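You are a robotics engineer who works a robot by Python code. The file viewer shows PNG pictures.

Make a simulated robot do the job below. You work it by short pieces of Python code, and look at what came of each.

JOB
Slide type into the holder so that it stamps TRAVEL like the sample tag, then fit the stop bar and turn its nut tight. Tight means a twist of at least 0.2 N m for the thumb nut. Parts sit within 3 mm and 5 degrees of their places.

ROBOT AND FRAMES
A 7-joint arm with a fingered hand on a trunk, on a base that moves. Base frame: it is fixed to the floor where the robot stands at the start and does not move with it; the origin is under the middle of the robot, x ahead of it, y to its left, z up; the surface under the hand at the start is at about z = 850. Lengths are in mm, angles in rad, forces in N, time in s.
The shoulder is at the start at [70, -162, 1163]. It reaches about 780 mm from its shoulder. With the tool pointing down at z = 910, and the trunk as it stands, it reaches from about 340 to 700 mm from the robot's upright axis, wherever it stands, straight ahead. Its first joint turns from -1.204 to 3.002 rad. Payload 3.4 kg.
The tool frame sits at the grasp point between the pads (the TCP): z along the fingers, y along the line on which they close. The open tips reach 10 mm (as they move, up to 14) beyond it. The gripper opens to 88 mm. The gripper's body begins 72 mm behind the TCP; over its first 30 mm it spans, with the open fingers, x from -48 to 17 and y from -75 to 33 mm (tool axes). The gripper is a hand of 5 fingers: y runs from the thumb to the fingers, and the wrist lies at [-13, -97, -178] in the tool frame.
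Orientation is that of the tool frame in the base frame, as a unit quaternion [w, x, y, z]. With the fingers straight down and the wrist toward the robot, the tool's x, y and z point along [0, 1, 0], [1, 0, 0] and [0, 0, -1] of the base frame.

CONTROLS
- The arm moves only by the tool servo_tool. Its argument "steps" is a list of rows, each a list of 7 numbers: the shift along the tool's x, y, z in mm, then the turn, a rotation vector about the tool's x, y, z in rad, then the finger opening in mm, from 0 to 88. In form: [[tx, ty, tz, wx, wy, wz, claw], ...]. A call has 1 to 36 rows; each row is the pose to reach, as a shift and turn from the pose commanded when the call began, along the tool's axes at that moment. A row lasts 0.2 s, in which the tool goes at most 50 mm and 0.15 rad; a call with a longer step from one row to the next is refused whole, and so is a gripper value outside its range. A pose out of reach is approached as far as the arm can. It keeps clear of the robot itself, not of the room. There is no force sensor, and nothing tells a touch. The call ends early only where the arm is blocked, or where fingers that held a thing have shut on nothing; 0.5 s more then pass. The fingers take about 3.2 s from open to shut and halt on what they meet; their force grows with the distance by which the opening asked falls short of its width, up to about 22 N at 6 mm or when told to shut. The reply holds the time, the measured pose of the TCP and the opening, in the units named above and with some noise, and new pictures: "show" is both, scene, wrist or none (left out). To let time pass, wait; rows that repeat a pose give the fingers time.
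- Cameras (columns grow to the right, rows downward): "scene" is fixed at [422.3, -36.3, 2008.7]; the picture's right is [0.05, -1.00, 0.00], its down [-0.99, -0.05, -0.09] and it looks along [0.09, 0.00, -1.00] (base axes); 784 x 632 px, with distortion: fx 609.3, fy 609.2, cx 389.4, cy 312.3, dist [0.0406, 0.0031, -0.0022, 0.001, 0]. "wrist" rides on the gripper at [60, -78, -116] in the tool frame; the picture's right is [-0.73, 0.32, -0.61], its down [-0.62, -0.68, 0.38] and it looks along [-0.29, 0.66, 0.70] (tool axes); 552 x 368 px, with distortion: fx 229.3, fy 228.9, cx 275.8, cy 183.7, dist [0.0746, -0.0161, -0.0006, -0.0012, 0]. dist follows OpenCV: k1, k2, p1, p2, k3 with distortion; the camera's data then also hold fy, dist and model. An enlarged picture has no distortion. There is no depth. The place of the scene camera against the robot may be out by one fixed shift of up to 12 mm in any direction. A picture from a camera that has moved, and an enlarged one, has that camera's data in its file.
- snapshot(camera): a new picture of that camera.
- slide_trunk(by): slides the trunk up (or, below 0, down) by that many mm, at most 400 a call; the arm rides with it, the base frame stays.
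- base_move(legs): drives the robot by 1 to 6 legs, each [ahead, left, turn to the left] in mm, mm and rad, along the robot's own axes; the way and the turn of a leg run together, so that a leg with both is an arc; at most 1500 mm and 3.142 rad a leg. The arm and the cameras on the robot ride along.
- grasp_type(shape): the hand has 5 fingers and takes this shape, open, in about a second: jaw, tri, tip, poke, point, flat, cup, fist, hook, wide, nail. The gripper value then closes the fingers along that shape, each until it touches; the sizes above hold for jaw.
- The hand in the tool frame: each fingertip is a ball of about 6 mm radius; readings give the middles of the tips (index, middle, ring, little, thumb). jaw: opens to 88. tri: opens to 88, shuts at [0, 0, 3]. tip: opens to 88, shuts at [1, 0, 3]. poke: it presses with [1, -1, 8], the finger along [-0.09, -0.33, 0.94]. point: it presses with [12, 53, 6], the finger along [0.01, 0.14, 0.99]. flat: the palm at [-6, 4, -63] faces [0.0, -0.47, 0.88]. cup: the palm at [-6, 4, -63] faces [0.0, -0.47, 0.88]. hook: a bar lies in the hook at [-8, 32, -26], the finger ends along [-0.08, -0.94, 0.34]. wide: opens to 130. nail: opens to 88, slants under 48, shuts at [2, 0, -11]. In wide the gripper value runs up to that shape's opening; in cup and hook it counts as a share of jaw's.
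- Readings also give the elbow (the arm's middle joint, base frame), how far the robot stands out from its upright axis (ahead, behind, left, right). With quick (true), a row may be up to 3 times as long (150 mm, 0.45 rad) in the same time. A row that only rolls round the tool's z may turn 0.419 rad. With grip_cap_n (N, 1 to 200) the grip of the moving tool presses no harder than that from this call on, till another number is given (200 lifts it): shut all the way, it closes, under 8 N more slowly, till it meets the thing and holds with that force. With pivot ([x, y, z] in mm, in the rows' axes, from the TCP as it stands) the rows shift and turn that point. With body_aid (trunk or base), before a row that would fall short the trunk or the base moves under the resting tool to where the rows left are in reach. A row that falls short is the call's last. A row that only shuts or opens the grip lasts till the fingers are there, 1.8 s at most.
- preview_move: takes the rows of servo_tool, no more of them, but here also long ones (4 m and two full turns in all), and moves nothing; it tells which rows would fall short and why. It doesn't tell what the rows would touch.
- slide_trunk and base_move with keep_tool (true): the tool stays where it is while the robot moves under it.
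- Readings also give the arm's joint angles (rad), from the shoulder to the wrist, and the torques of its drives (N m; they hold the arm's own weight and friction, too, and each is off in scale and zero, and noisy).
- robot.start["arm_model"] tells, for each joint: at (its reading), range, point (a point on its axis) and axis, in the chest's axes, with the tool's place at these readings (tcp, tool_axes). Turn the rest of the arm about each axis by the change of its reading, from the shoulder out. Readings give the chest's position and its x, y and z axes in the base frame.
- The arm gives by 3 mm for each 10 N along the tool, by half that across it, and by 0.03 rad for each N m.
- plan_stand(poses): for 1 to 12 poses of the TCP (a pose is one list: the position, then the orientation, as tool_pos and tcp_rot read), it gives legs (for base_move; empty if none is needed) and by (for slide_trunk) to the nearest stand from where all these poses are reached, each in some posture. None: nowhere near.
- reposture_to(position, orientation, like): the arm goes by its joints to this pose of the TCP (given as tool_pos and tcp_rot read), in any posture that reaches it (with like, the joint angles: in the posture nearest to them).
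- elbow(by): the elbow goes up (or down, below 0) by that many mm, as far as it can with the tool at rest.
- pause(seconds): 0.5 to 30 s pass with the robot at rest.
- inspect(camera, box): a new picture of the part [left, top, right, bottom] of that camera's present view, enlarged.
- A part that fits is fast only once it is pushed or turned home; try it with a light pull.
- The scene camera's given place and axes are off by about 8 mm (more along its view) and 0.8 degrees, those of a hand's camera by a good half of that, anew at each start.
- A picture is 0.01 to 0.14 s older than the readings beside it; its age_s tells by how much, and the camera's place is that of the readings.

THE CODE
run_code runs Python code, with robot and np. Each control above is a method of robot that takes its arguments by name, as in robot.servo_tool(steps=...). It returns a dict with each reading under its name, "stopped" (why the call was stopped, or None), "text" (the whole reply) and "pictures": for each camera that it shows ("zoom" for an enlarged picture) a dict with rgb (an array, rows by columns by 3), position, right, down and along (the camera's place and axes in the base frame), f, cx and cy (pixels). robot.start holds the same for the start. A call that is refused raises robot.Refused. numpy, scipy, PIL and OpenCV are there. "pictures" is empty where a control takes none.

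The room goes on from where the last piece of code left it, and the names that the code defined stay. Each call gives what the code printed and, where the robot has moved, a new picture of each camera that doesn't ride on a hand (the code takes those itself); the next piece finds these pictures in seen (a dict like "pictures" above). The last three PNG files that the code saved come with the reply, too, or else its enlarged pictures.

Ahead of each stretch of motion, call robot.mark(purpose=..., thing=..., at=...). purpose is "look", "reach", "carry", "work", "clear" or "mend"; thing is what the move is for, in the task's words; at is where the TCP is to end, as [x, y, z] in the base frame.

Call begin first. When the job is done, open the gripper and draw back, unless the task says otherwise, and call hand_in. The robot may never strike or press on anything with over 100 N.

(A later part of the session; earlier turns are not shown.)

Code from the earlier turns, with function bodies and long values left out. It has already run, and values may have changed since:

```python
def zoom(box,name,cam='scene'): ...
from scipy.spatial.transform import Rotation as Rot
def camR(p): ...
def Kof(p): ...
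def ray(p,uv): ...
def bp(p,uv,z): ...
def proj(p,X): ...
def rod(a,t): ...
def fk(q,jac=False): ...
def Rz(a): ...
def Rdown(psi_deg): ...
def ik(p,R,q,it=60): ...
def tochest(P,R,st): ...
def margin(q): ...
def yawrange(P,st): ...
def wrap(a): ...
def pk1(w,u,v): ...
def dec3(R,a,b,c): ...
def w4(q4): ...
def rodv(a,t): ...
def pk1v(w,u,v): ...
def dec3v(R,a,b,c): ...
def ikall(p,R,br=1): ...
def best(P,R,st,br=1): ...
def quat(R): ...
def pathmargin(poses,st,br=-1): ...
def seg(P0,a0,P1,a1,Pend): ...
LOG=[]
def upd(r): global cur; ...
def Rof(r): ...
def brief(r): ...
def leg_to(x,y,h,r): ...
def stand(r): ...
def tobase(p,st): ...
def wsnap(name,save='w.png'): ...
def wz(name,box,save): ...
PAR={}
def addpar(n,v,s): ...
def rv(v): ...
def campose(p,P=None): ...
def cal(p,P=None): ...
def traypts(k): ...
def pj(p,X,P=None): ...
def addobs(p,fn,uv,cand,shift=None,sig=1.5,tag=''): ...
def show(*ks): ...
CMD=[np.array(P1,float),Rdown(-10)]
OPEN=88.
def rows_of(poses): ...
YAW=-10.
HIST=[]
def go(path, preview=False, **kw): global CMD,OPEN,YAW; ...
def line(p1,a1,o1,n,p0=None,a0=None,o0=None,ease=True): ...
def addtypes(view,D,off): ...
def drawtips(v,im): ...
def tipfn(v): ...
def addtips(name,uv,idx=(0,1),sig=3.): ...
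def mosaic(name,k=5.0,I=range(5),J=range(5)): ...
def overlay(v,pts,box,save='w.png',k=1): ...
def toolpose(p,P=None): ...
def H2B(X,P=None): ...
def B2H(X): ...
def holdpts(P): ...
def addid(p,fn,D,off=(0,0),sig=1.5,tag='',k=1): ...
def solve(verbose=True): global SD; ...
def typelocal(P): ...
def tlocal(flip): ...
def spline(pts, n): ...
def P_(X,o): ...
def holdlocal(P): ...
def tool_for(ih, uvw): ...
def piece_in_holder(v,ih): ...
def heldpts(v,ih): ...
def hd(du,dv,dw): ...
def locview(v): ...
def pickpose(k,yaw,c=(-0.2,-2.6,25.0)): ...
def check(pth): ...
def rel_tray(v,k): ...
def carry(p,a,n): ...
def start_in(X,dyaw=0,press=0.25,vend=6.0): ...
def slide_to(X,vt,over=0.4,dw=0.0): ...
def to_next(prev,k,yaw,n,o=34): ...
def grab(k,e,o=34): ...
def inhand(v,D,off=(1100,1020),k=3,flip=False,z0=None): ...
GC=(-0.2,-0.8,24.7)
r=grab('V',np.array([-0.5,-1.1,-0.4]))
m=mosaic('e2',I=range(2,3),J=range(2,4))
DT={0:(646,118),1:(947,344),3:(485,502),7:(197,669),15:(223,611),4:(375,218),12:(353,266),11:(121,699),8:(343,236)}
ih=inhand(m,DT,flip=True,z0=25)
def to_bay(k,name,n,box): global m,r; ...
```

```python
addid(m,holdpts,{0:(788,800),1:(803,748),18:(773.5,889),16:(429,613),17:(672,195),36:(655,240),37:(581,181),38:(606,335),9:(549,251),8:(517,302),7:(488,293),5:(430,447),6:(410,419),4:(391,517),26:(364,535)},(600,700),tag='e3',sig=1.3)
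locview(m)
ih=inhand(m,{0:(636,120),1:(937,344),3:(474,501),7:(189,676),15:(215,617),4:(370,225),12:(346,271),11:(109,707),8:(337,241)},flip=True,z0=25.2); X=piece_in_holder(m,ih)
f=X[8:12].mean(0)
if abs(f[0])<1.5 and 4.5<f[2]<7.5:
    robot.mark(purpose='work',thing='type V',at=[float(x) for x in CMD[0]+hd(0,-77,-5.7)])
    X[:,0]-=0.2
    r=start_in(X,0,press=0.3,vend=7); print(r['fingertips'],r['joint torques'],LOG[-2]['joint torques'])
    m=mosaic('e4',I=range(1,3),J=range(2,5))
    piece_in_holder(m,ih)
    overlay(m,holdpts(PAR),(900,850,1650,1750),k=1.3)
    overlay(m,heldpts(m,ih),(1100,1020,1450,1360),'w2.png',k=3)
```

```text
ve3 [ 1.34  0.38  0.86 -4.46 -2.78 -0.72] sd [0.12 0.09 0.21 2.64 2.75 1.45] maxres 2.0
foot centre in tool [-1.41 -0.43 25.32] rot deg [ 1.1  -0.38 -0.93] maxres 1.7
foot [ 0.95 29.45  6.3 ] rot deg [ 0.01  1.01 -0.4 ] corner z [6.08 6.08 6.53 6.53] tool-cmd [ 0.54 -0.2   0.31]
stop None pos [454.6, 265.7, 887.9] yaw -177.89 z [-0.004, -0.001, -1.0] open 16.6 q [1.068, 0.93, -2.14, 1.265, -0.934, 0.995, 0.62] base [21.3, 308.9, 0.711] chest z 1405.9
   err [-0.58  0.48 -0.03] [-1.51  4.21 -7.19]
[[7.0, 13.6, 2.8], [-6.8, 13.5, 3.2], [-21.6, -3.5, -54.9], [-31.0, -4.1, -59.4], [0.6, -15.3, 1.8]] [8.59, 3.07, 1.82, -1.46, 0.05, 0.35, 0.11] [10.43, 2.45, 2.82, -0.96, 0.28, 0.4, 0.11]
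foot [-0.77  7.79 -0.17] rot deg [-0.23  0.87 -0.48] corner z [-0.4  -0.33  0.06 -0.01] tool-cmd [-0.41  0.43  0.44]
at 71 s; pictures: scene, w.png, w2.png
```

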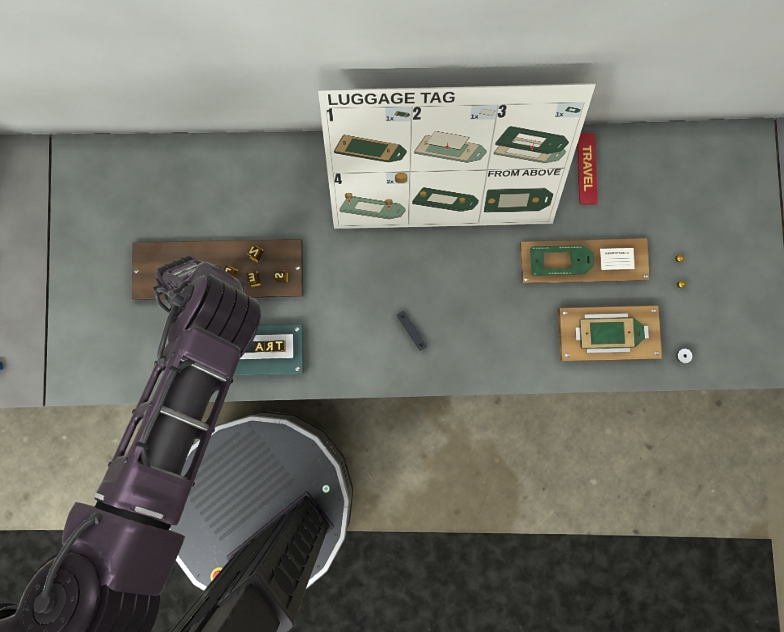

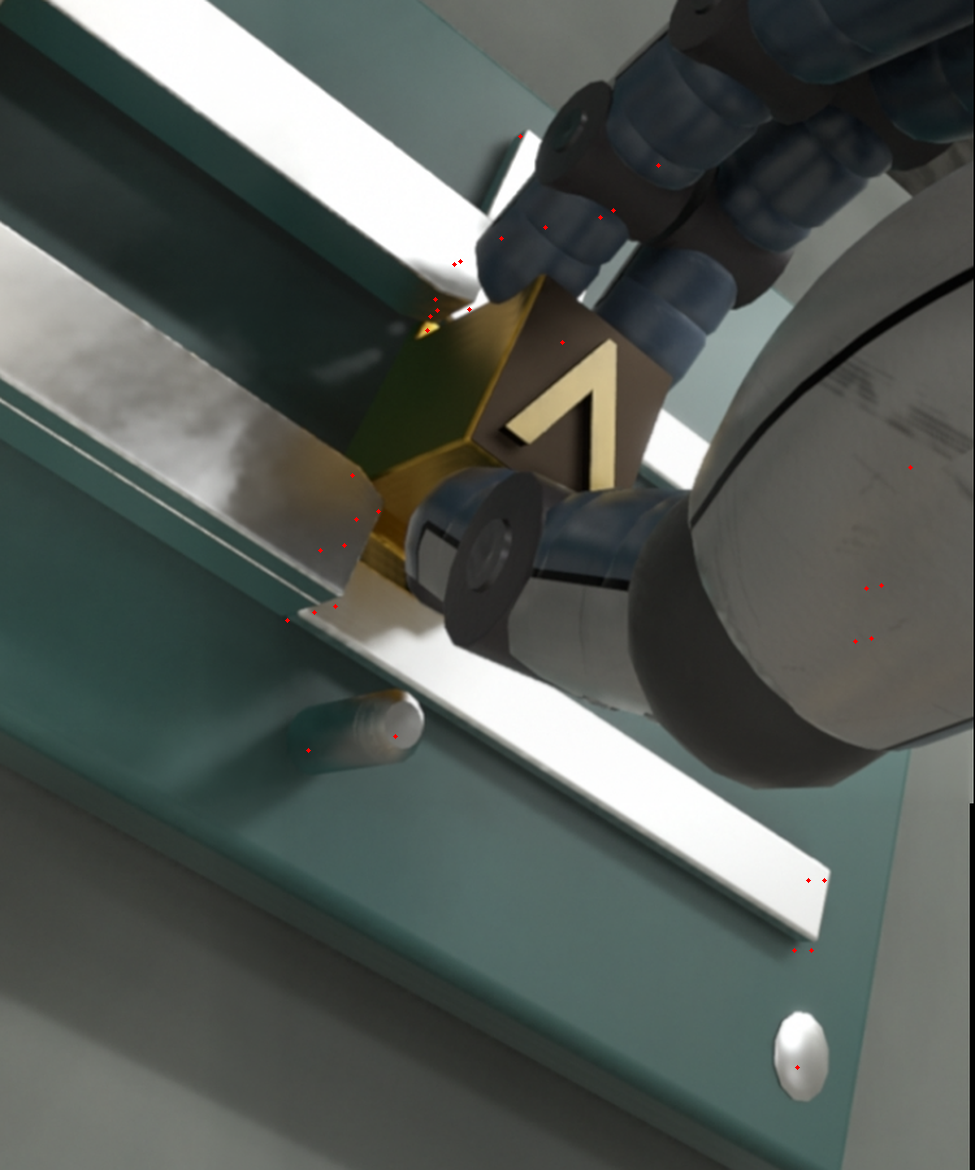

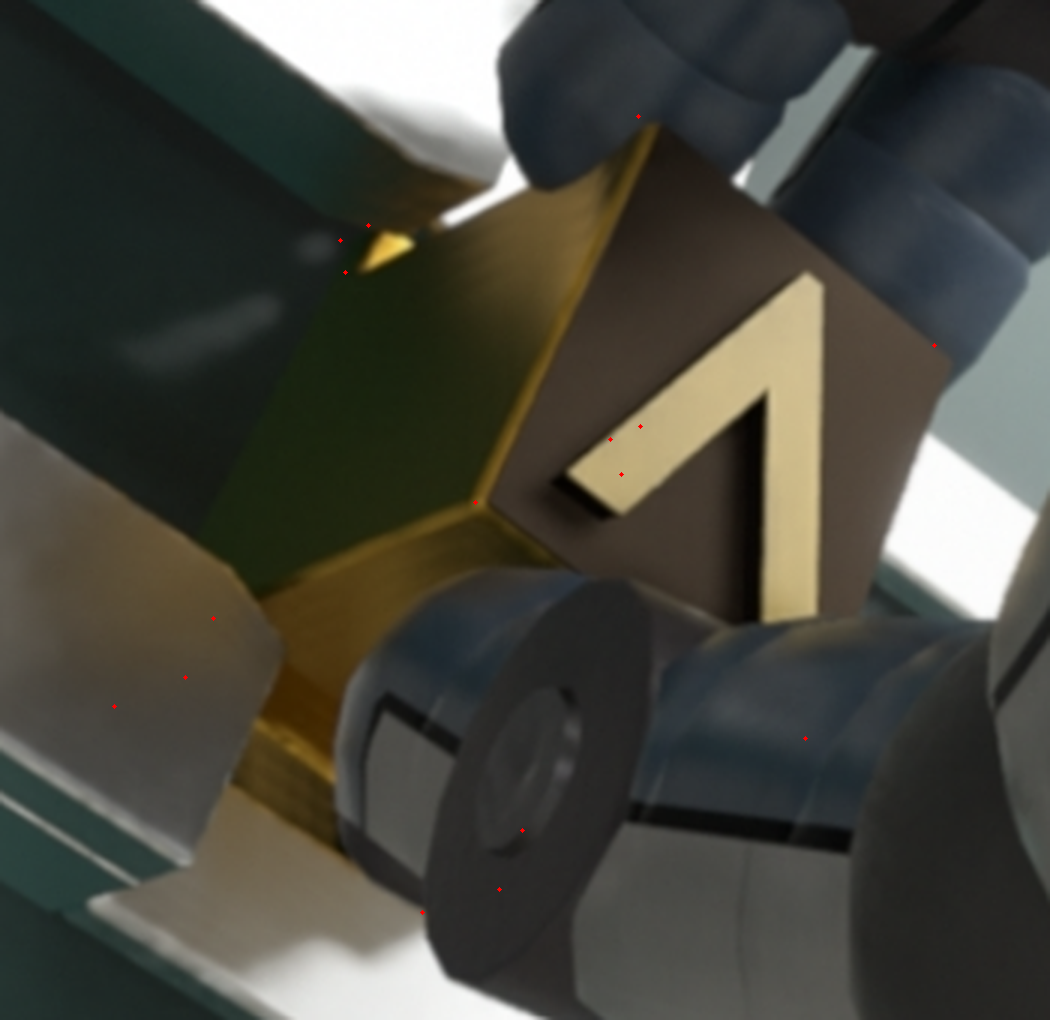

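```python
addid(m,holdpts,{0:(816,938),1:(830,871),18:(802,1056),16:(402,724),5:(382,502),6:(360,466),4:(343,594),26:(298,612),37:(527,131),8:(475,302)},(900,850),k=1.3,tag='e4',sig=1.5)
locview(m)
ih=inhand(m,{0:(654,127),1:(953,360),3:(481,504),12:(360,271)},flip=True,z0=25.2); X=piece_in_holder(m,ih)
print(X[4:8])
f=X[8:12].mean(0)
if abs(f[0])<1.5 and f[2]<0.7 and f[1]<8.6:
    r=slide_to(X,-47.2,over=1.0); print(r['fingertips'],r['joint torques'])
    m=mosaic('e5',I=range(1,3),J=range(1,5))
    piece_in_holder(m,ih)
    overlay(m,holdpts(PAR),(600,700,1650,1750))
```

```text
ve4 [ 1.2  -0.23  0.05 -2.39 -1.32  0.25] sd [0.17 0.16 0.32 2.71 3.14 1.79] maxres 1.7
foot centre in tool [-1.74 -0.35 24.97] rot deg [ 0.26 -0.16  0.35] maxres 1.5
foot [0.38 7.76 0.22] rot deg [ 0.12  0.1  -1.74] corner z [0.21 0.18 0.22 0.26] tool-cmd [0.79 0.19 0.48]
[[-12.71  -0.61   2.77]
 [-12.17  16.91   2.74]
 [ 13.46  16.14   6.44]
 [ 12.92  -1.38   6.48]]
stop None pos [457.7, 210.9, 888.5] yaw -177.89 z [-0.004, -0.001, -1.0] open 16.6 q [1.025, 1.038, -2.135, 1.269, -0.939, 0.997, 0.51] base [21.3, 308.9, 0.711] chest z 1405.1
   err [-0.64  1.54  0.57] [-1.51  4.21 -7.19]
[[7.0, 13.6, 2.8], [-7.6, 12.9, 3.0], [-21.6, -3.5, -54.9], [-31.0, -4.1, -59.4], [-1.0, -15.0, 2.4]] [6.33, 4.87, 0.96, -2.62, -0.35, 0.58, 0.12]
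foot [ -1.57 -47.61  -0.07] rot deg [-0.06  0.12 -1.79] corner z [-0.1  -0.08 -0.03 -0.05] tool-cmd [-0.81  0.6   0.2 ]
at 73 s; pictures: scene, w.png
```

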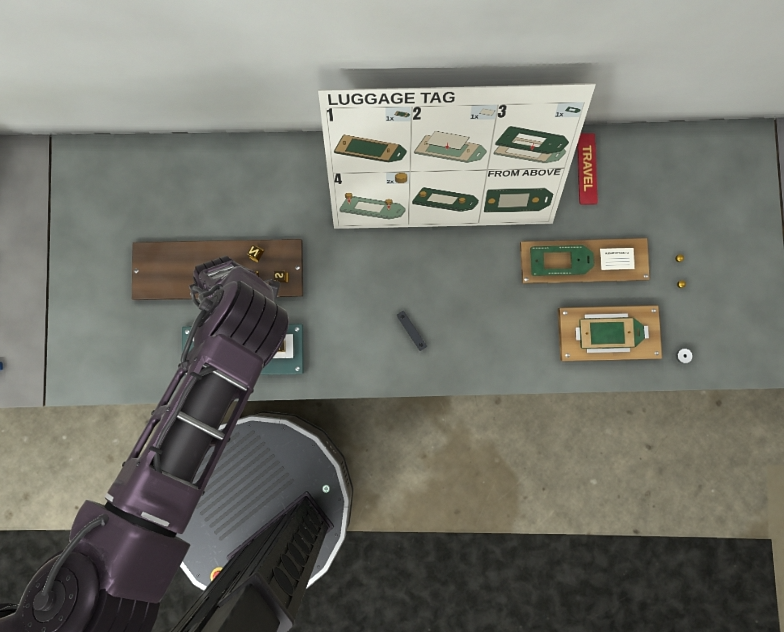

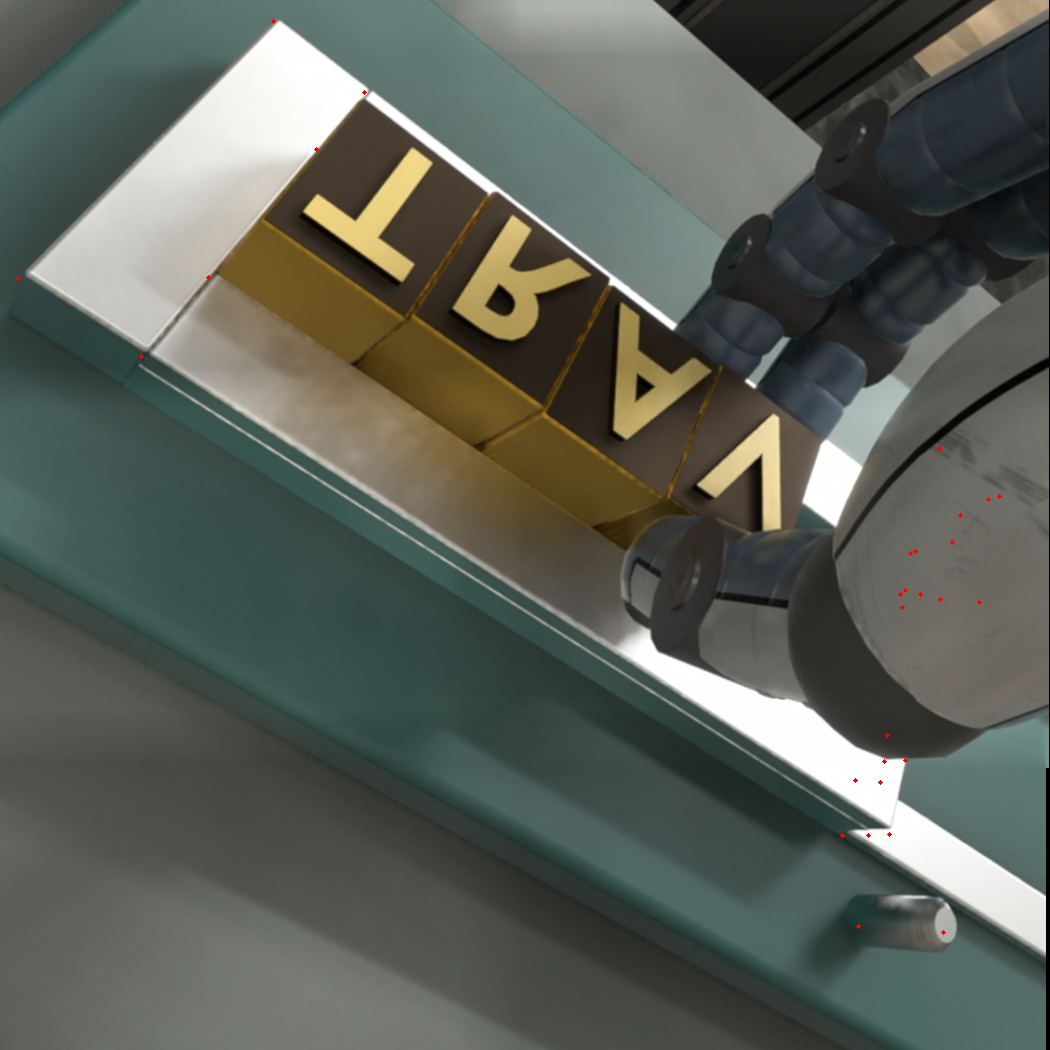

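```python
r=to_next('V','E',13,26)
if r:
    m=mosaic('f1',I=range(1,3),J=range(2,5))
    overlay(m,np.vstack([traypts(k)(PAR)[:8] for k in 'EN']),(1000,950,1450,1450),k=2); rel_tray(m,'E')
```

```text
28 rows; max step 20.3 0.134
every row is in reach
stop None pos [459.0, 210.1, 888.0] yaw -177.89 z [-0.004, -0.004, -1.0] open 34.1 q [1.023, 1.038, -2.135, 1.267, -0.939, 0.997, 0.508] base [21.3, 308.8, 0.711] chest z 1404.4
   err [0.66 0.74 0.07] [-4.33  4.15 -7.19]
stop None pos [588.3, 215.7, 904.2] yaw 13.40 z [-0.004, 0.001, -1.0] open 34.1 q [-0.295, 0.937, -0.201, 1.571, 0.279, -0.654, 1.014] base [21.3, 308.8, 0.711] chest z 1404.7
   err [-0.42 -1.24 -0.8 ] [ 0.91  4.38 -1.12]
foot in tool [ 0.33  0.26 43.68] tool-cmd [-0.67 -0.84 -1.35]
at 80 s; pictures: scene, w.png
```

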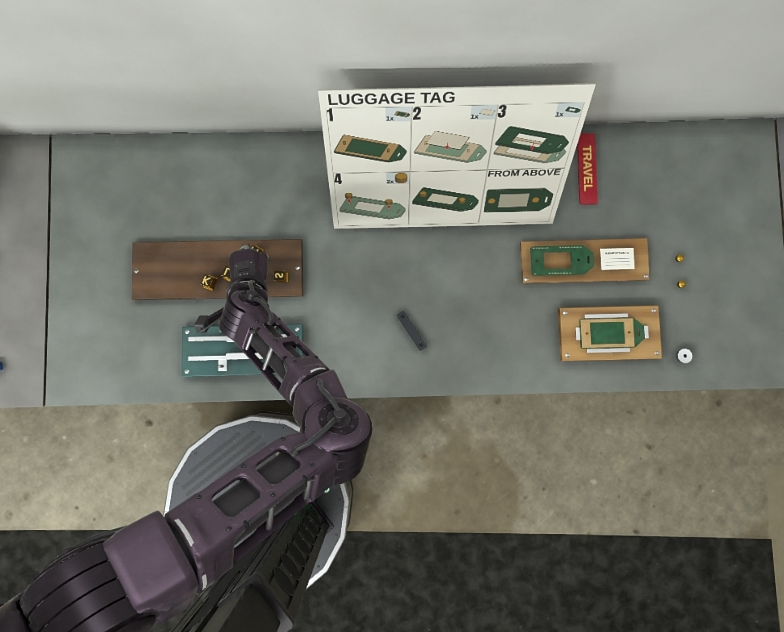

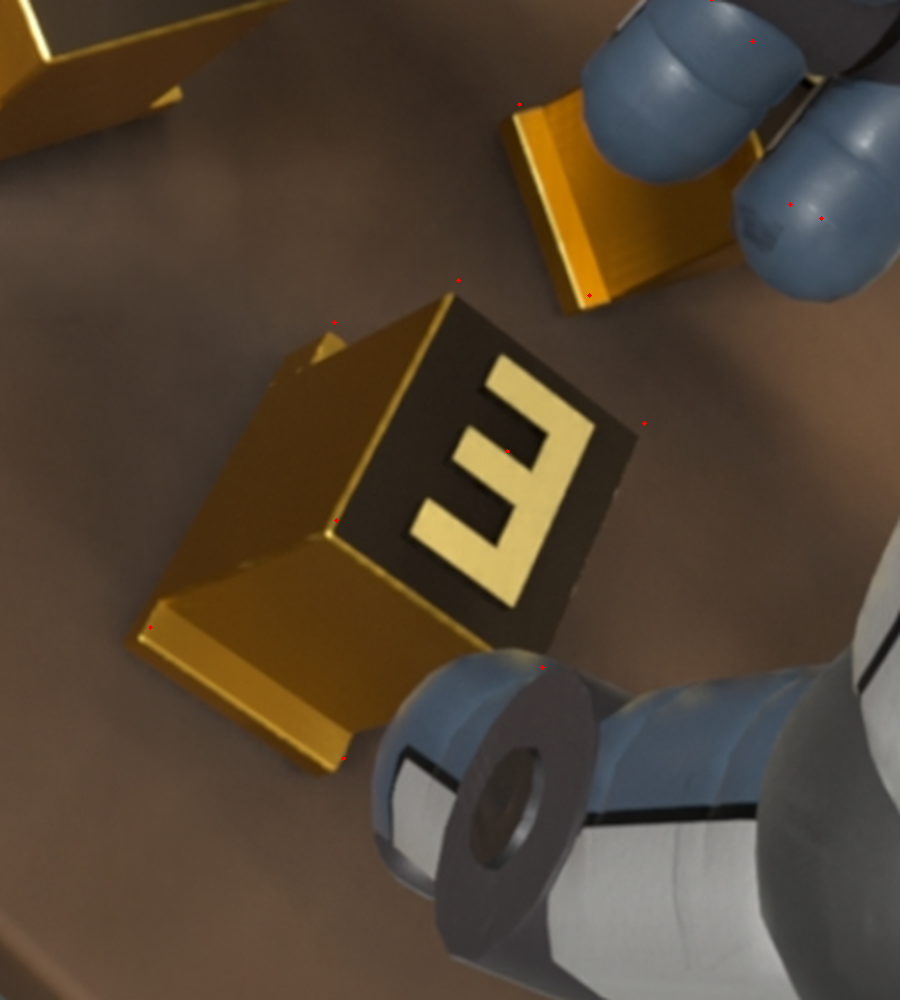

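```python
addid(m,traypts('E'),{0:(451,294),1:(638,435),3:(329,533),4:(329,334),7:(142,637),6:(334,768),15:(162,600)},(1000,950),k=2,tag='f1',sig=1.2)
addid(m,traypts('N'),{7:(515,115),6:(583,307)},(1000,950),k=2,tag='f1n',sig=1.2)
locview(m); e=rel_tray(m,'E')
r=grab('E',e,30)
m=mosaic('f2',I=range(2,3),J=range(2,4)); print(toolpose(m)[0])
overlay(m,traypts('E')(PAR),(1100,1020,1450,1360),'w2.png',k=3)
```

```text
vf1 [ 0.55  0.42  0.82 -1.49  0.01  3.45] sd [0.26 0.16 0.44 3.14 2.86 2.61] maxres 0.7
foot in tool [ 0.11 -0.35 44.51] tool-cmd [-0.12 -0.42 -0.53]
stop None pos [588.9, 216.7, 885.3] yaw 13.24 z [-0.004, 0.001, -1.0] open 13.1 q [-0.255, 0.888, -0.225, 1.494, 0.257, -0.614, 0.99] base [21.3, 308.8, 0.711] chest z 1404.7
   err [ 0.06 -0.66  0.37] [ 0.91  4.38 -3.93]
[[6.6, 12.0, 3.8], [-7.2, 14.3, 3.5], [-21.3, -5.8, -50.3], [-29.6, -7.0, -55.4], [-0.6, -14.7, 2.7]]
[588.85 217.25 885.68]
at 82 s; pictures: scene, w2.png
```

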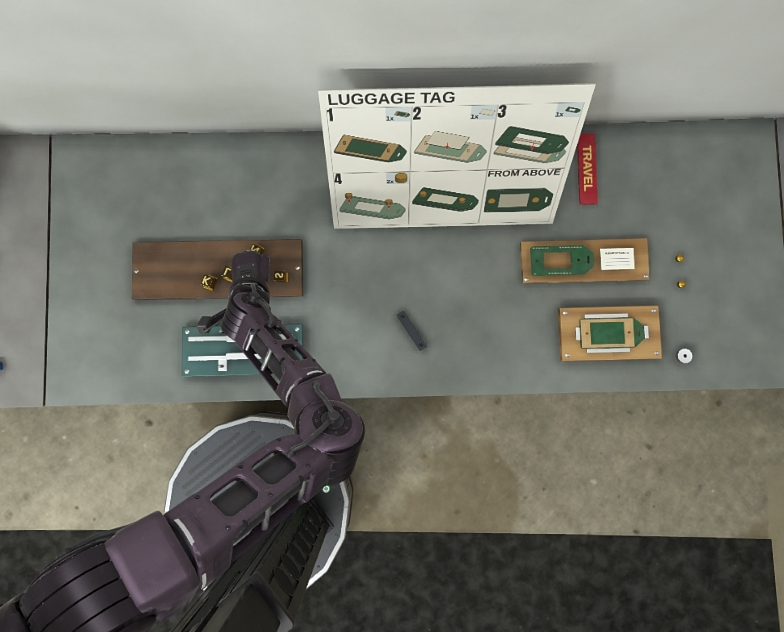

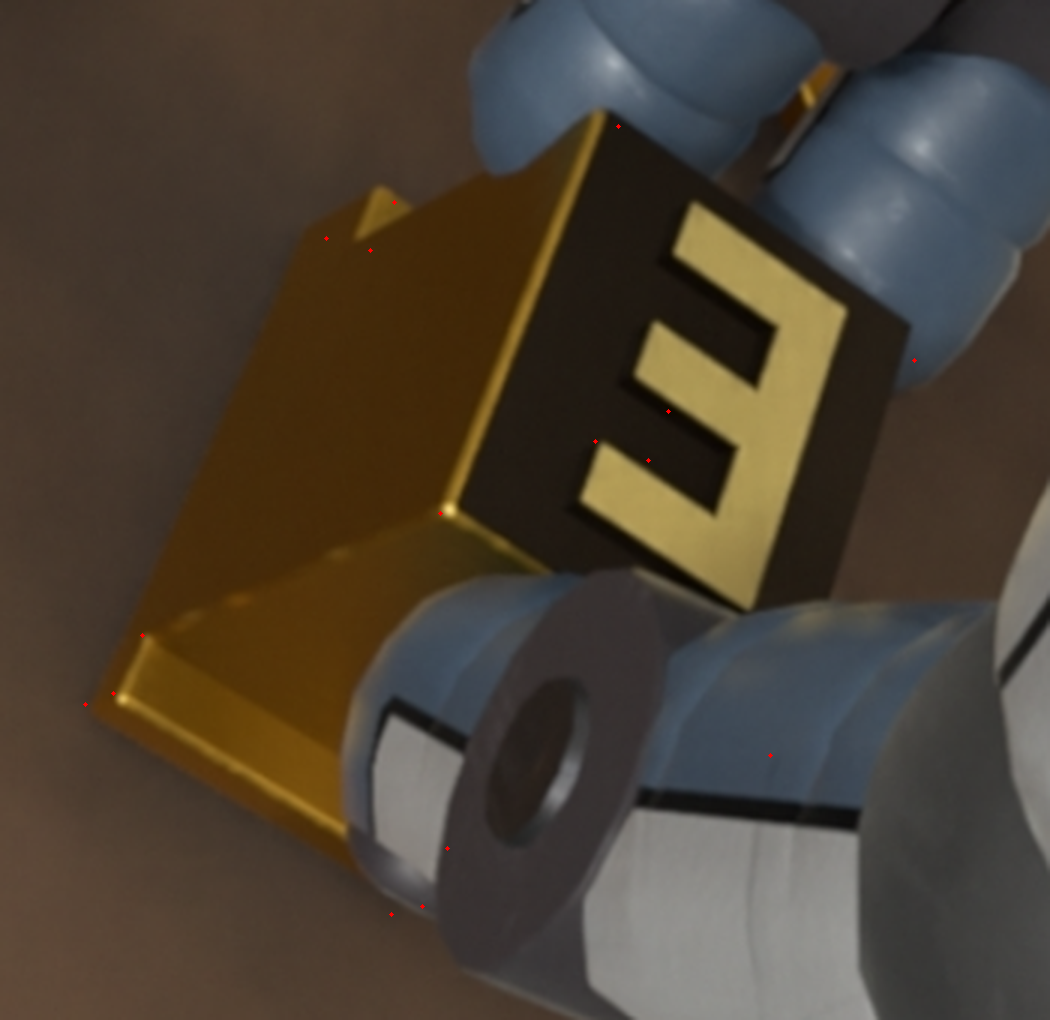

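```python
ih=inhand(m,{0:(601,110),1:(910,325),3:(449,509),7:(122,698),15:(149,638),4:(380,187),12:(358,238),11:(91,709),8:(308,226)},z0=25.3)
to_bay('E','f3',12,(600,700,1600,1700))
```

```text
foot centre in tool [-0.08 -0.67 25.13] rot deg [ 0.2  -0.41 -3.33] maxres 1.0
14 rows; max step 35.5 0.038
every row is in reach
stop None pos [454.2, 290.4, 895.1] yaw 0.16 z [-0.001, 0.001, -1.0] open 12.1 q [-0.414, 0.56, -0.229, 1.936, -0.241, -1.133, 1.3] base [21.3, 308.8, 0.711] chest z 1406.0
   err [-0.88  1.1   0.76] [ 1.41  1.42 -2.31]
foot [-1.62 31.22  6.75] rot deg [-0.29  0.32 -0.08] corner z [6.63 6.72 6.87 6.78] tool-cmd [-1.65  1.07  0.75]
at 85 s; pictures: scene, w.png, w2.png
```

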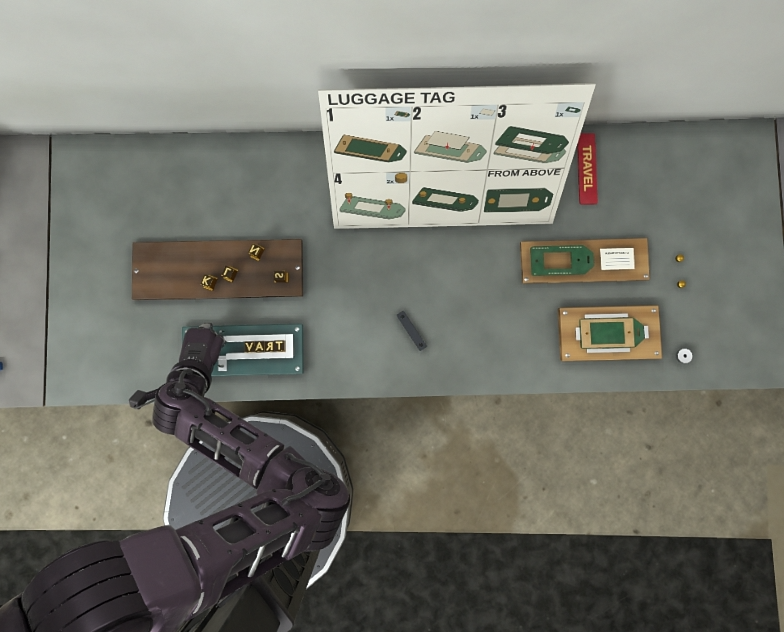

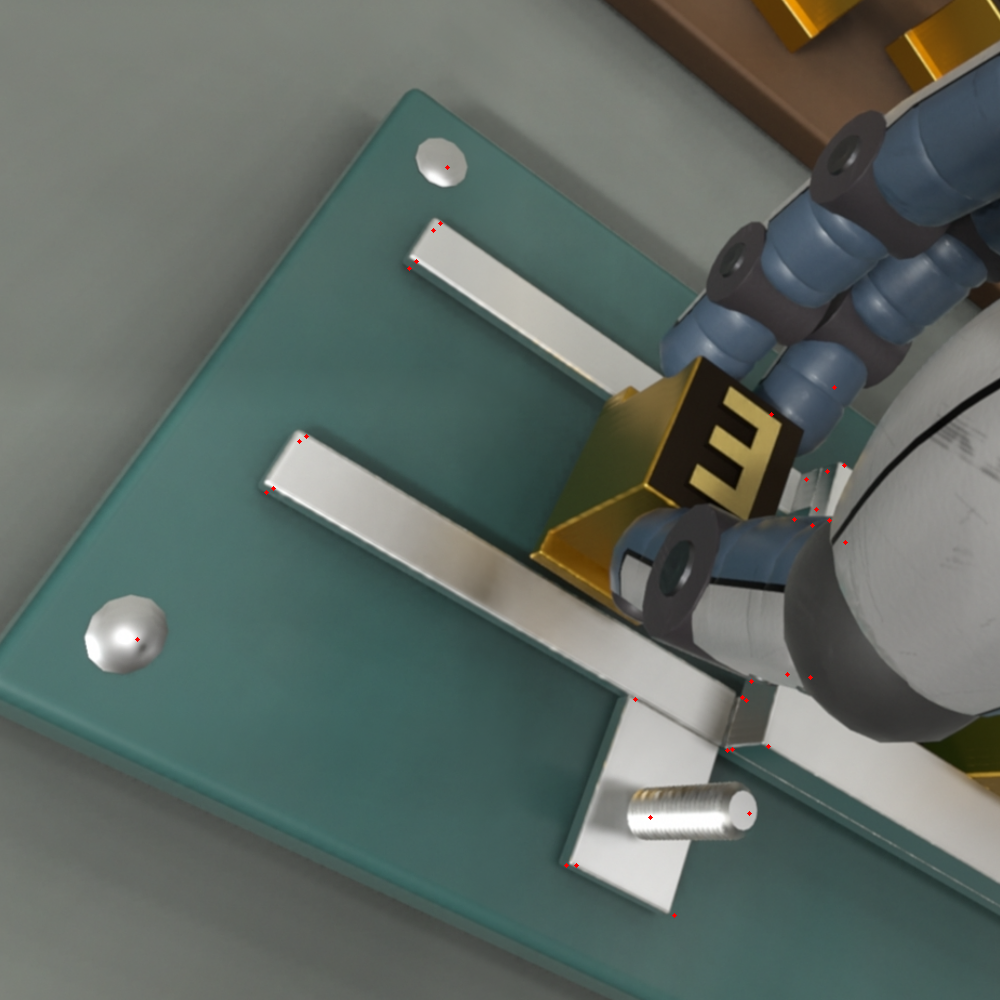

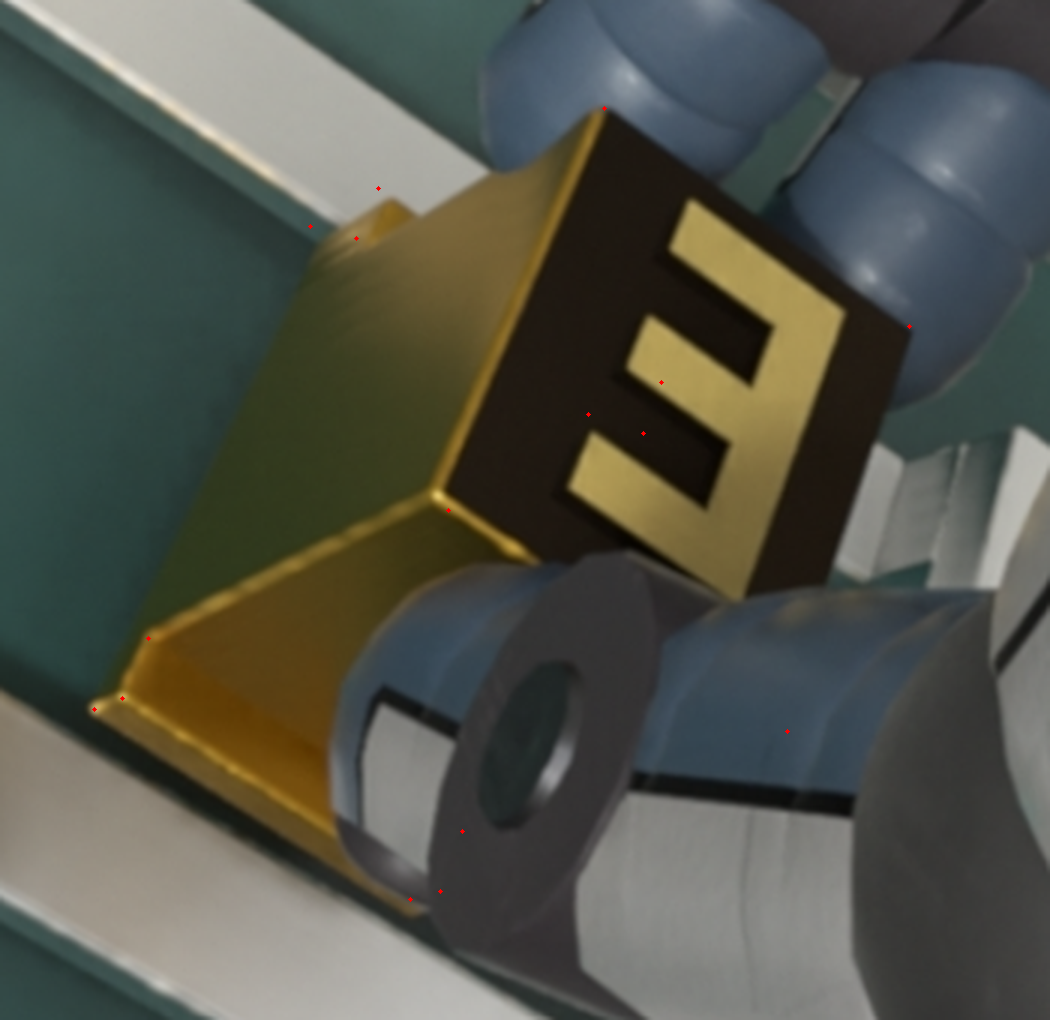

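```python
addid(m,holdpts,{0:(435,219),1:(410,257),2:(298,431),3:(264,485),18:(441.5,162),19:(127,634),17:(742,810),36:(569,862),37:(668,912),38:(628,695),9:(762,743),4:(839,463)},(600,700),tag='f3',sig=1.2)
locview(m)
ih=inhand(m,{0:(602,109),1:(913,329),3:(438,495),7:(121,695),15:(152,638),4:(393,200),12:(367,248),11:(92,708),8:(321,242),10:(412,912)},z0=25.3); X=piece_in_holder(m,ih)
```

```text
vf3 [ 0.17 -1.08 -0.08 -0.42  1.07  0.28] sd [0.09 0.1  0.16 2.9  2.78 1.39] maxres 1.5
foot centre in tool [-0.74 -0.86 25.25] rot deg [ 0.87 -2.23 -1.1 ] maxres 1.3
foot [-1.78 29.47  6.55] rot deg [-2.11  1.11 -2.29] corner z [5.99 6.64 7.12 6.47] tool-cmd [-1.48 -0.02  0.67]
at 85 s; pictures: none, as the robot has not moved
```

```python
TILT=np.zeros(3)
def go(path,preview=False,**kw):
    global CMD,OPEN,YAW,TILT
    poses=[(x[0],rv(x[3] if len(x)>3 else np.zeros(3))@Rdown(x[1]),x[2]) for x in path]
    rows=rows_of(poses)
    if preview: return robot.preview_move(steps=rows)['text']
    r=upd(robot.servo_tool(steps=rows,**kw))
    CMD=[np.array(poses[-1][0],float),poses[-1][1]]; OPEN=path[-1][2]; YAW=path[-1][1]; TILT=np.array(path[-1][3]) if len(path[-1])>3 else np.zeros(3)
    HIST.append((CMD[0].copy(),YAW,np.array(r['tool_pos']),Rof(r)))
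    brief(r); print('   err',np.array(r['tool_pos'])-CMD[0],Rot.from_matrix(Rof(r)@CMD[1].T).as_rotvec()*1e3)
    if r['stopped']: print(r['text'])
    return r
def start_in(X,dyaw=0,press=0.25,vend=6.0,tilt=(0,0)):
    f=X[8:12].mean(0); a=YAW+dyaw; du=-f[0]; dw=-f[2]-press; dv=vend-f[1]
    T=hd(*np.radians(tilt)*1e3,0)
    c0=CMD[0]+CMD[1]@ih[0]-rv(T)@Rdown(a)@ih[0]
    return go([(c0+hd(*d),a,0,T) for d in[(du*.9,-.5,dw*.4),(du,-3,dw*.85),(du,dv*.4,dw),(du,dv*.74,dw),(du,dv,dw)]])
def slide_to(X,vt,over=0.4,dw=0.0):
    f=X[8:12].mean(0); c0=CMD[0].copy(); D=f[1]-vt+over; du=float(np.clip(-f[0],-1.3,1.3))
    n=max(3,int(np.ceil(D/17))+3); s=np.arange(1,n+1)/n; s=0.25*s+0.75*s*s*(3-2*s)
    return go([(c0+hd(du,-D*t,dw),YAW,0,TILT) for t in s])
def check(pth):
    X=np.array([np.r_[CMD[0],YAW]]+[np.r_[x[0],x[1]] for x in pth]); d=np.diff(X,axis=0)
    print(len(pth),'rows; max step',np.linalg.norm(d[:,:3],axis=1).max().round(1),np.radians(abs(d[:,3]).max()).round(3))
    t=go(pth,preview=True); print(t.split('\nfingertips')[0]); return t.startswith('every row')
robot.mark(purpose='work',thing='type E',at=[float(x) for x in CMD[0]+hd(1.8,-59,-6.7)])
X[:,0]+=0.1
r=start_in(X,2.3,press=0.35,vend=7,tilt=(1.8,-0.7)); print(r['fingertips'],r['joint torques'],LOG[-2]['joint torques'])
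m=mosaic('f4',I=range(1,3),J=range(1,5))
piece_in_holder(m,ih)
overlay(m,holdpts(PAR),(600,700,1600,1700))
overlay(m,heldpts(m,ih),(1100,1020,1450,1360),'w2.png',k=3)
```

```text
stop None pos [457.3, 266.4, 889.2] yaw 2.83 z [0.012, 0.033, -0.999] open 12.0 q [-0.49, 0.63, -0.197, 1.913, -0.222, -0.988, 1.344] base [21.3, 308.9, 0.711] chest z 1404.9
   err [-0.58  0.19  1.74] [ 0.67 -1.86  4.22]
[[6.8, 12.9, 4.1], [-8.6, 12.8, 3.0], [-21.8, -3.0, -54.7], [-31.6, -5.1, -58.3], [-0.6, -14.7, 2.7]] [0.41, 3.7, 2.29, 1.16, -0.21, -0.17, 0.04] [2.61, 2.87, 2.44, 2.58, -0.42, 0.17, 0.06]
foot [1.12 7.11 1.03] rot deg [-0.35  0.12  0.3 ] corner z [0.95 1.05 1.11 1.  ] tool-cmd [-0.38  0.18  2.05]
at 87 s; pictures: scene, w.png, w2.png
```

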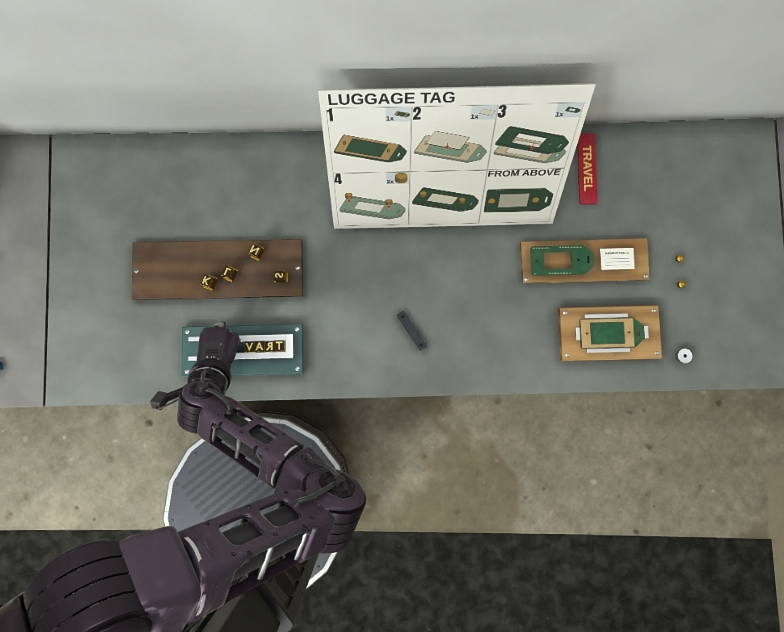

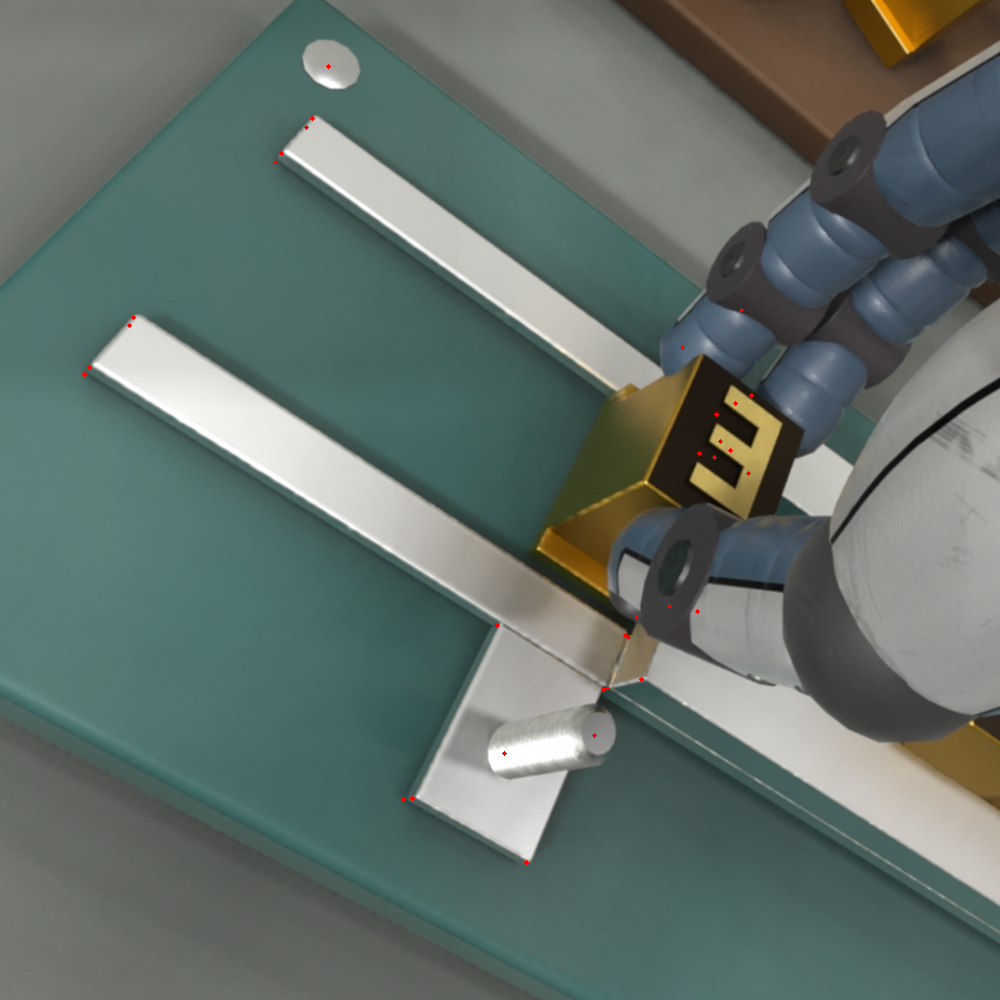

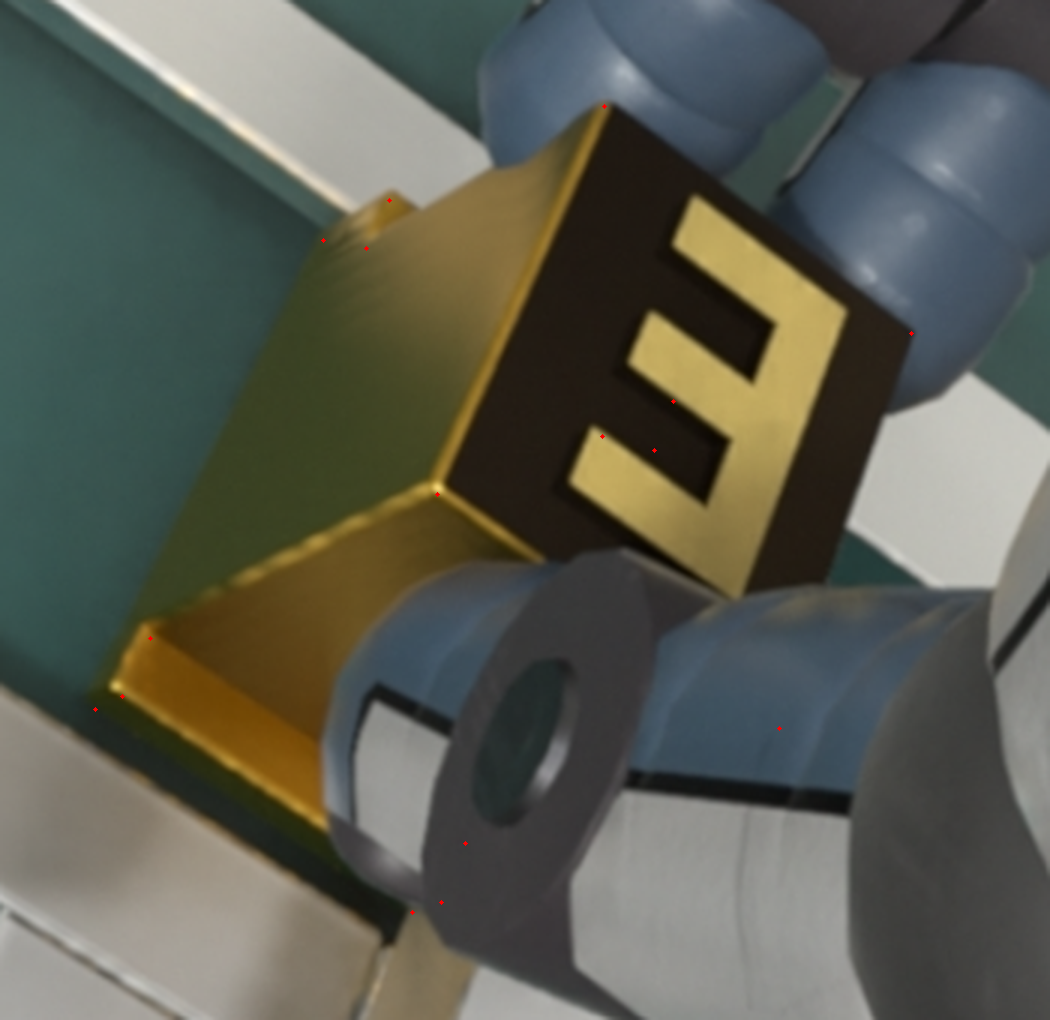

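```python
addid(m,holdpts,{0:(316,116),1:(283,153),2:(136,315),3:(91,367),18:(331,64),17:(598,734),36:(415,798),37:(529,860),38:(500,625),9:(644,678),28:(628,633),33:(609,687)},(600,700),tag='f4',sig=1.2)
locview(m)
ih=inhand(m,{0:(605,103),1:(916,330),3:(438,488),7:(116,686),15:(147,627),4:(392,192),12:(366,241),8:(321,234)},z0=25.2); X=piece_in_holder(m,ih); print(X[4:8])
pz=zoom([205,322,265,372],'z1.png')
```

```text
vf4 [-0.14  0.19 -0.36 -0.92  0.91 -0.88] sd [0.09 0.09 0.2  2.95 2.87 1.47] maxres 1.1
foot centre in tool [-0.33 -0.8  25.02] rot deg [ 0.74 -1.68 -0.69] maxres 1.3
foot [1.03 7.68 0.91] rot deg [ 0.15  0.05 -0.15] corner z [0.92 0.88 0.9  0.94] tool-cmd [-0.52  0.36  1.69]
[[ 13.88  16.39   7.15]
 [ 13.84  -1.13   7.1 ]
 [-11.82  -1.05   3.46]
 [-11.77  16.47   3.5 ]]
at 87 s; pictures: z1.png
```

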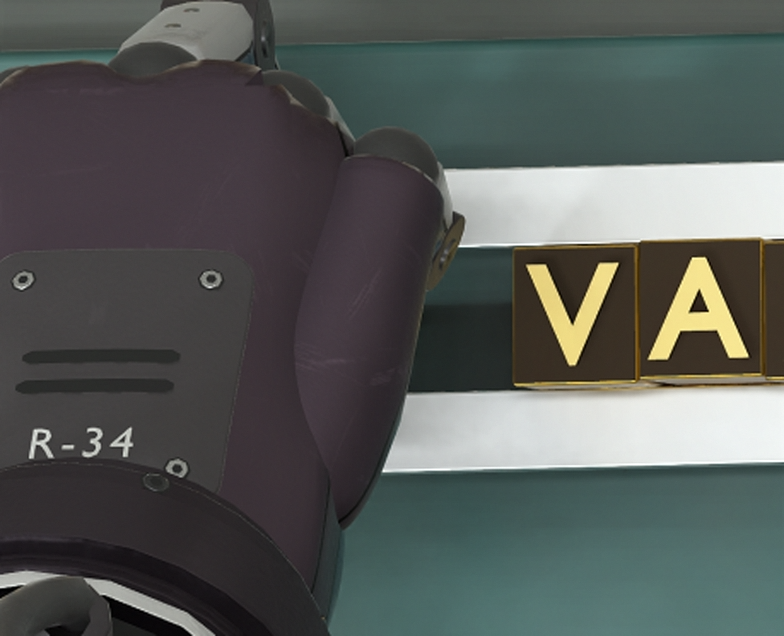

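```python
c0=CMD[0].copy(); D=7.5+29.2+0.8
r=go([(c0+hd(-1.15,-d,-0.5),YAW,0,TILT) for d in (1,4,10,20,30,35.5,D)]); print(r['fingertips'],r['joint torques'])
m=mosaic('f5',I=range(1,3),J=range(1,5))
piece_in_holder(m,ih)
overlay(m,holdpts(PAR),(600,700,1650,1750))
```

```text
stop None pos [459.7, 229.3, 890.1] yaw 2.74 z [0.009, 0.033, -0.999] open 12.0 q [-0.593, 0.682, -0.124, 1.908, -0.197, -0.895, 1.372] base [21.3, 308.9, 0.711] chest z 1404.9
   err [0.59 0.59 3.14] [0.6  1.   2.82]
[[6.8, 12.9, 4.1], [-8.6, 12.8, 3.0], [-21.8, -3.0, -54.7], [-31.6, -5.1, -58.3], [-0.6, -14.7, 2.7]] [-0.45, 4.74, 3.28, -0.01, -0.33, -0.38, -0.03]
foot [  0.58 -29.32   1.31] rot deg [ 0.21  0.07 -0.11] corner z [1.33 1.26 1.29 1.36] tool-cmd [0.17 0.88 2.59]
at 88 s; pictures: scene, w.png
```

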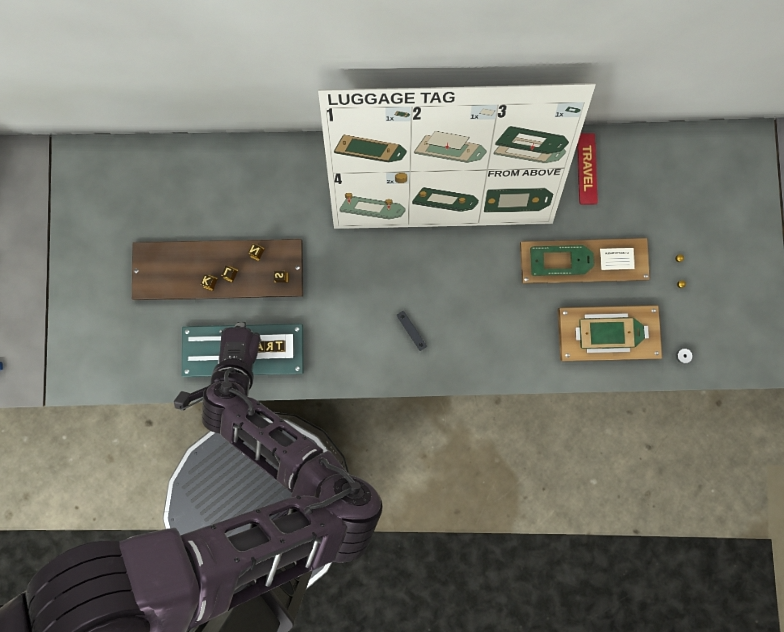

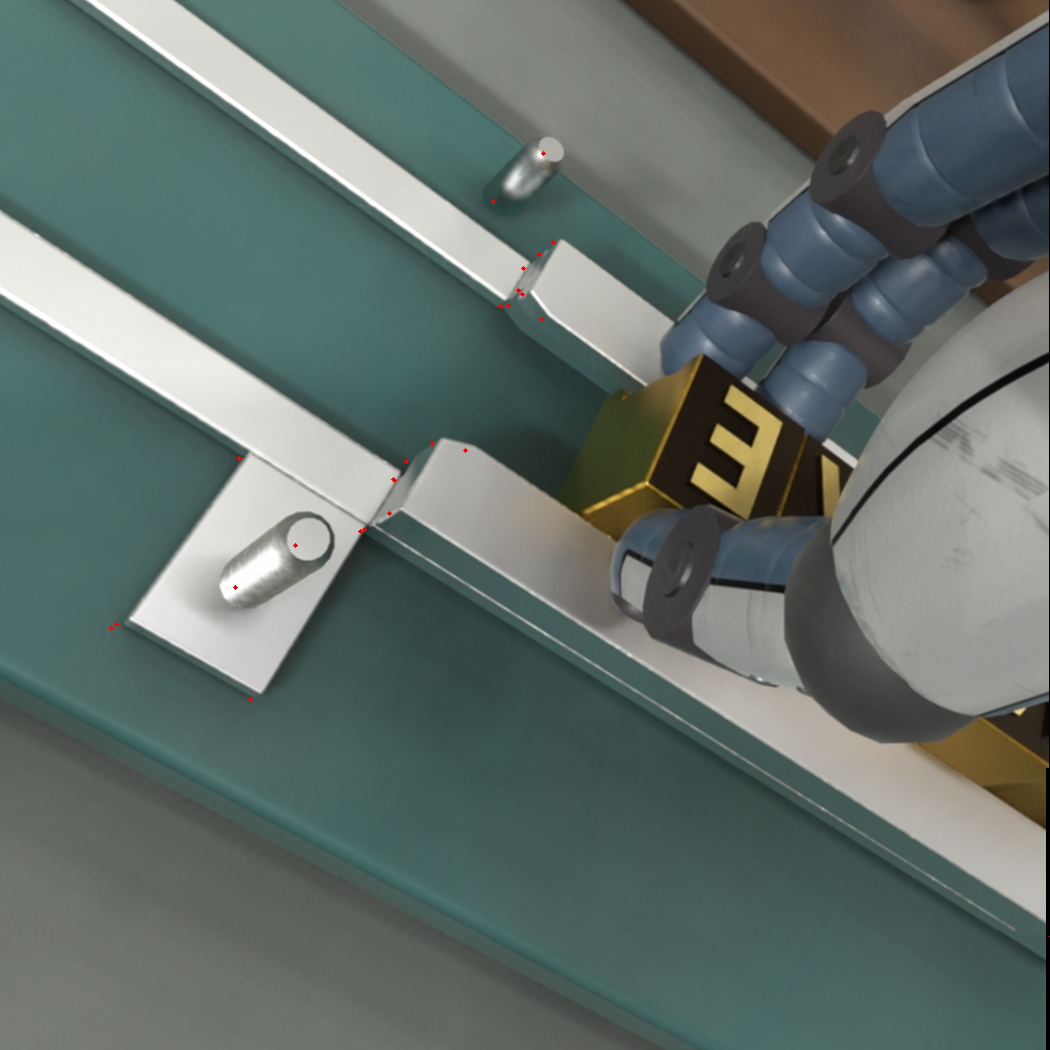

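```python
def to_next(prev,k,yaw,n,o=34):
    p,a=pickpose(k,yaw,GC); c0=CMD[0].copy(); d=a-YAW; T=TILT.copy()
    pth=P_(spline([(c0[0],c0[1],908,YAW),(c0[0],c0[1],922,YAW+.02*d),(*(c0[:2]+p[:2])/2,926,YAW+.5*d),(p[0],p[1],922,a-.01*d),(p[0],p[1],905,a)],n),o)
    pth=[(*x,T*max(0,1-i/4)) for i,x in enumerate(pth)]
    if not check([(c0,YAW,o,T)]+pth+[(p,a,o)]): return
    robot.mark(purpose='clear',thing='type '+prev,at=[float(x) for x in c0])
    go([(c0,YAW,o,T)])
    robot.mark(purpose='reach',thing='type '+k,at=[float(x) for x in p])
    return go(pth)
r=to_next('E','L',-21,11,o=32)
if r:
    m=mosaic('g1',I=range(1,3),J=range(2,5))
    overlay(m,np.vstack([traypts(k)(PAR)[:8] for k in 'LN']),(1000,950,1450,1450),k=2); rel_tray(m,'L')
```

```text
13 rows; max step 22.3 0.062
every row is in reach
stop None pos [459.7, 228.7, 887.6] yaw 2.67 z [0.009, 0.033, -0.999] open 33.4 q [-0.595, 0.681, -0.124, 1.904, -0.201, -0.894, 1.372] base [21.3, 308.8, 0.711] chest z 1404.9
   err [ 0.59 -0.01  0.64] [0.63 1.02 1.44]
stop None pos [595.2, 261.5, 906.7] yaw -20.68 z [-0.003, 0.005, -1.0] open 33.6 q [-0.054, 0.625, -0.154, 1.559, -0.028, -1.22, 1.36] base [21.3, 308.8, 0.711] chest z 1405.7
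   err [-1.4  -0.13  1.7 ] [ 4.93  3.41 -0.68]
foot in tool [-0.48 -0.18 46.39] tool-cmd [-0.32  0.22  1.36]
at 92 s; pictures: scene, w.png
```

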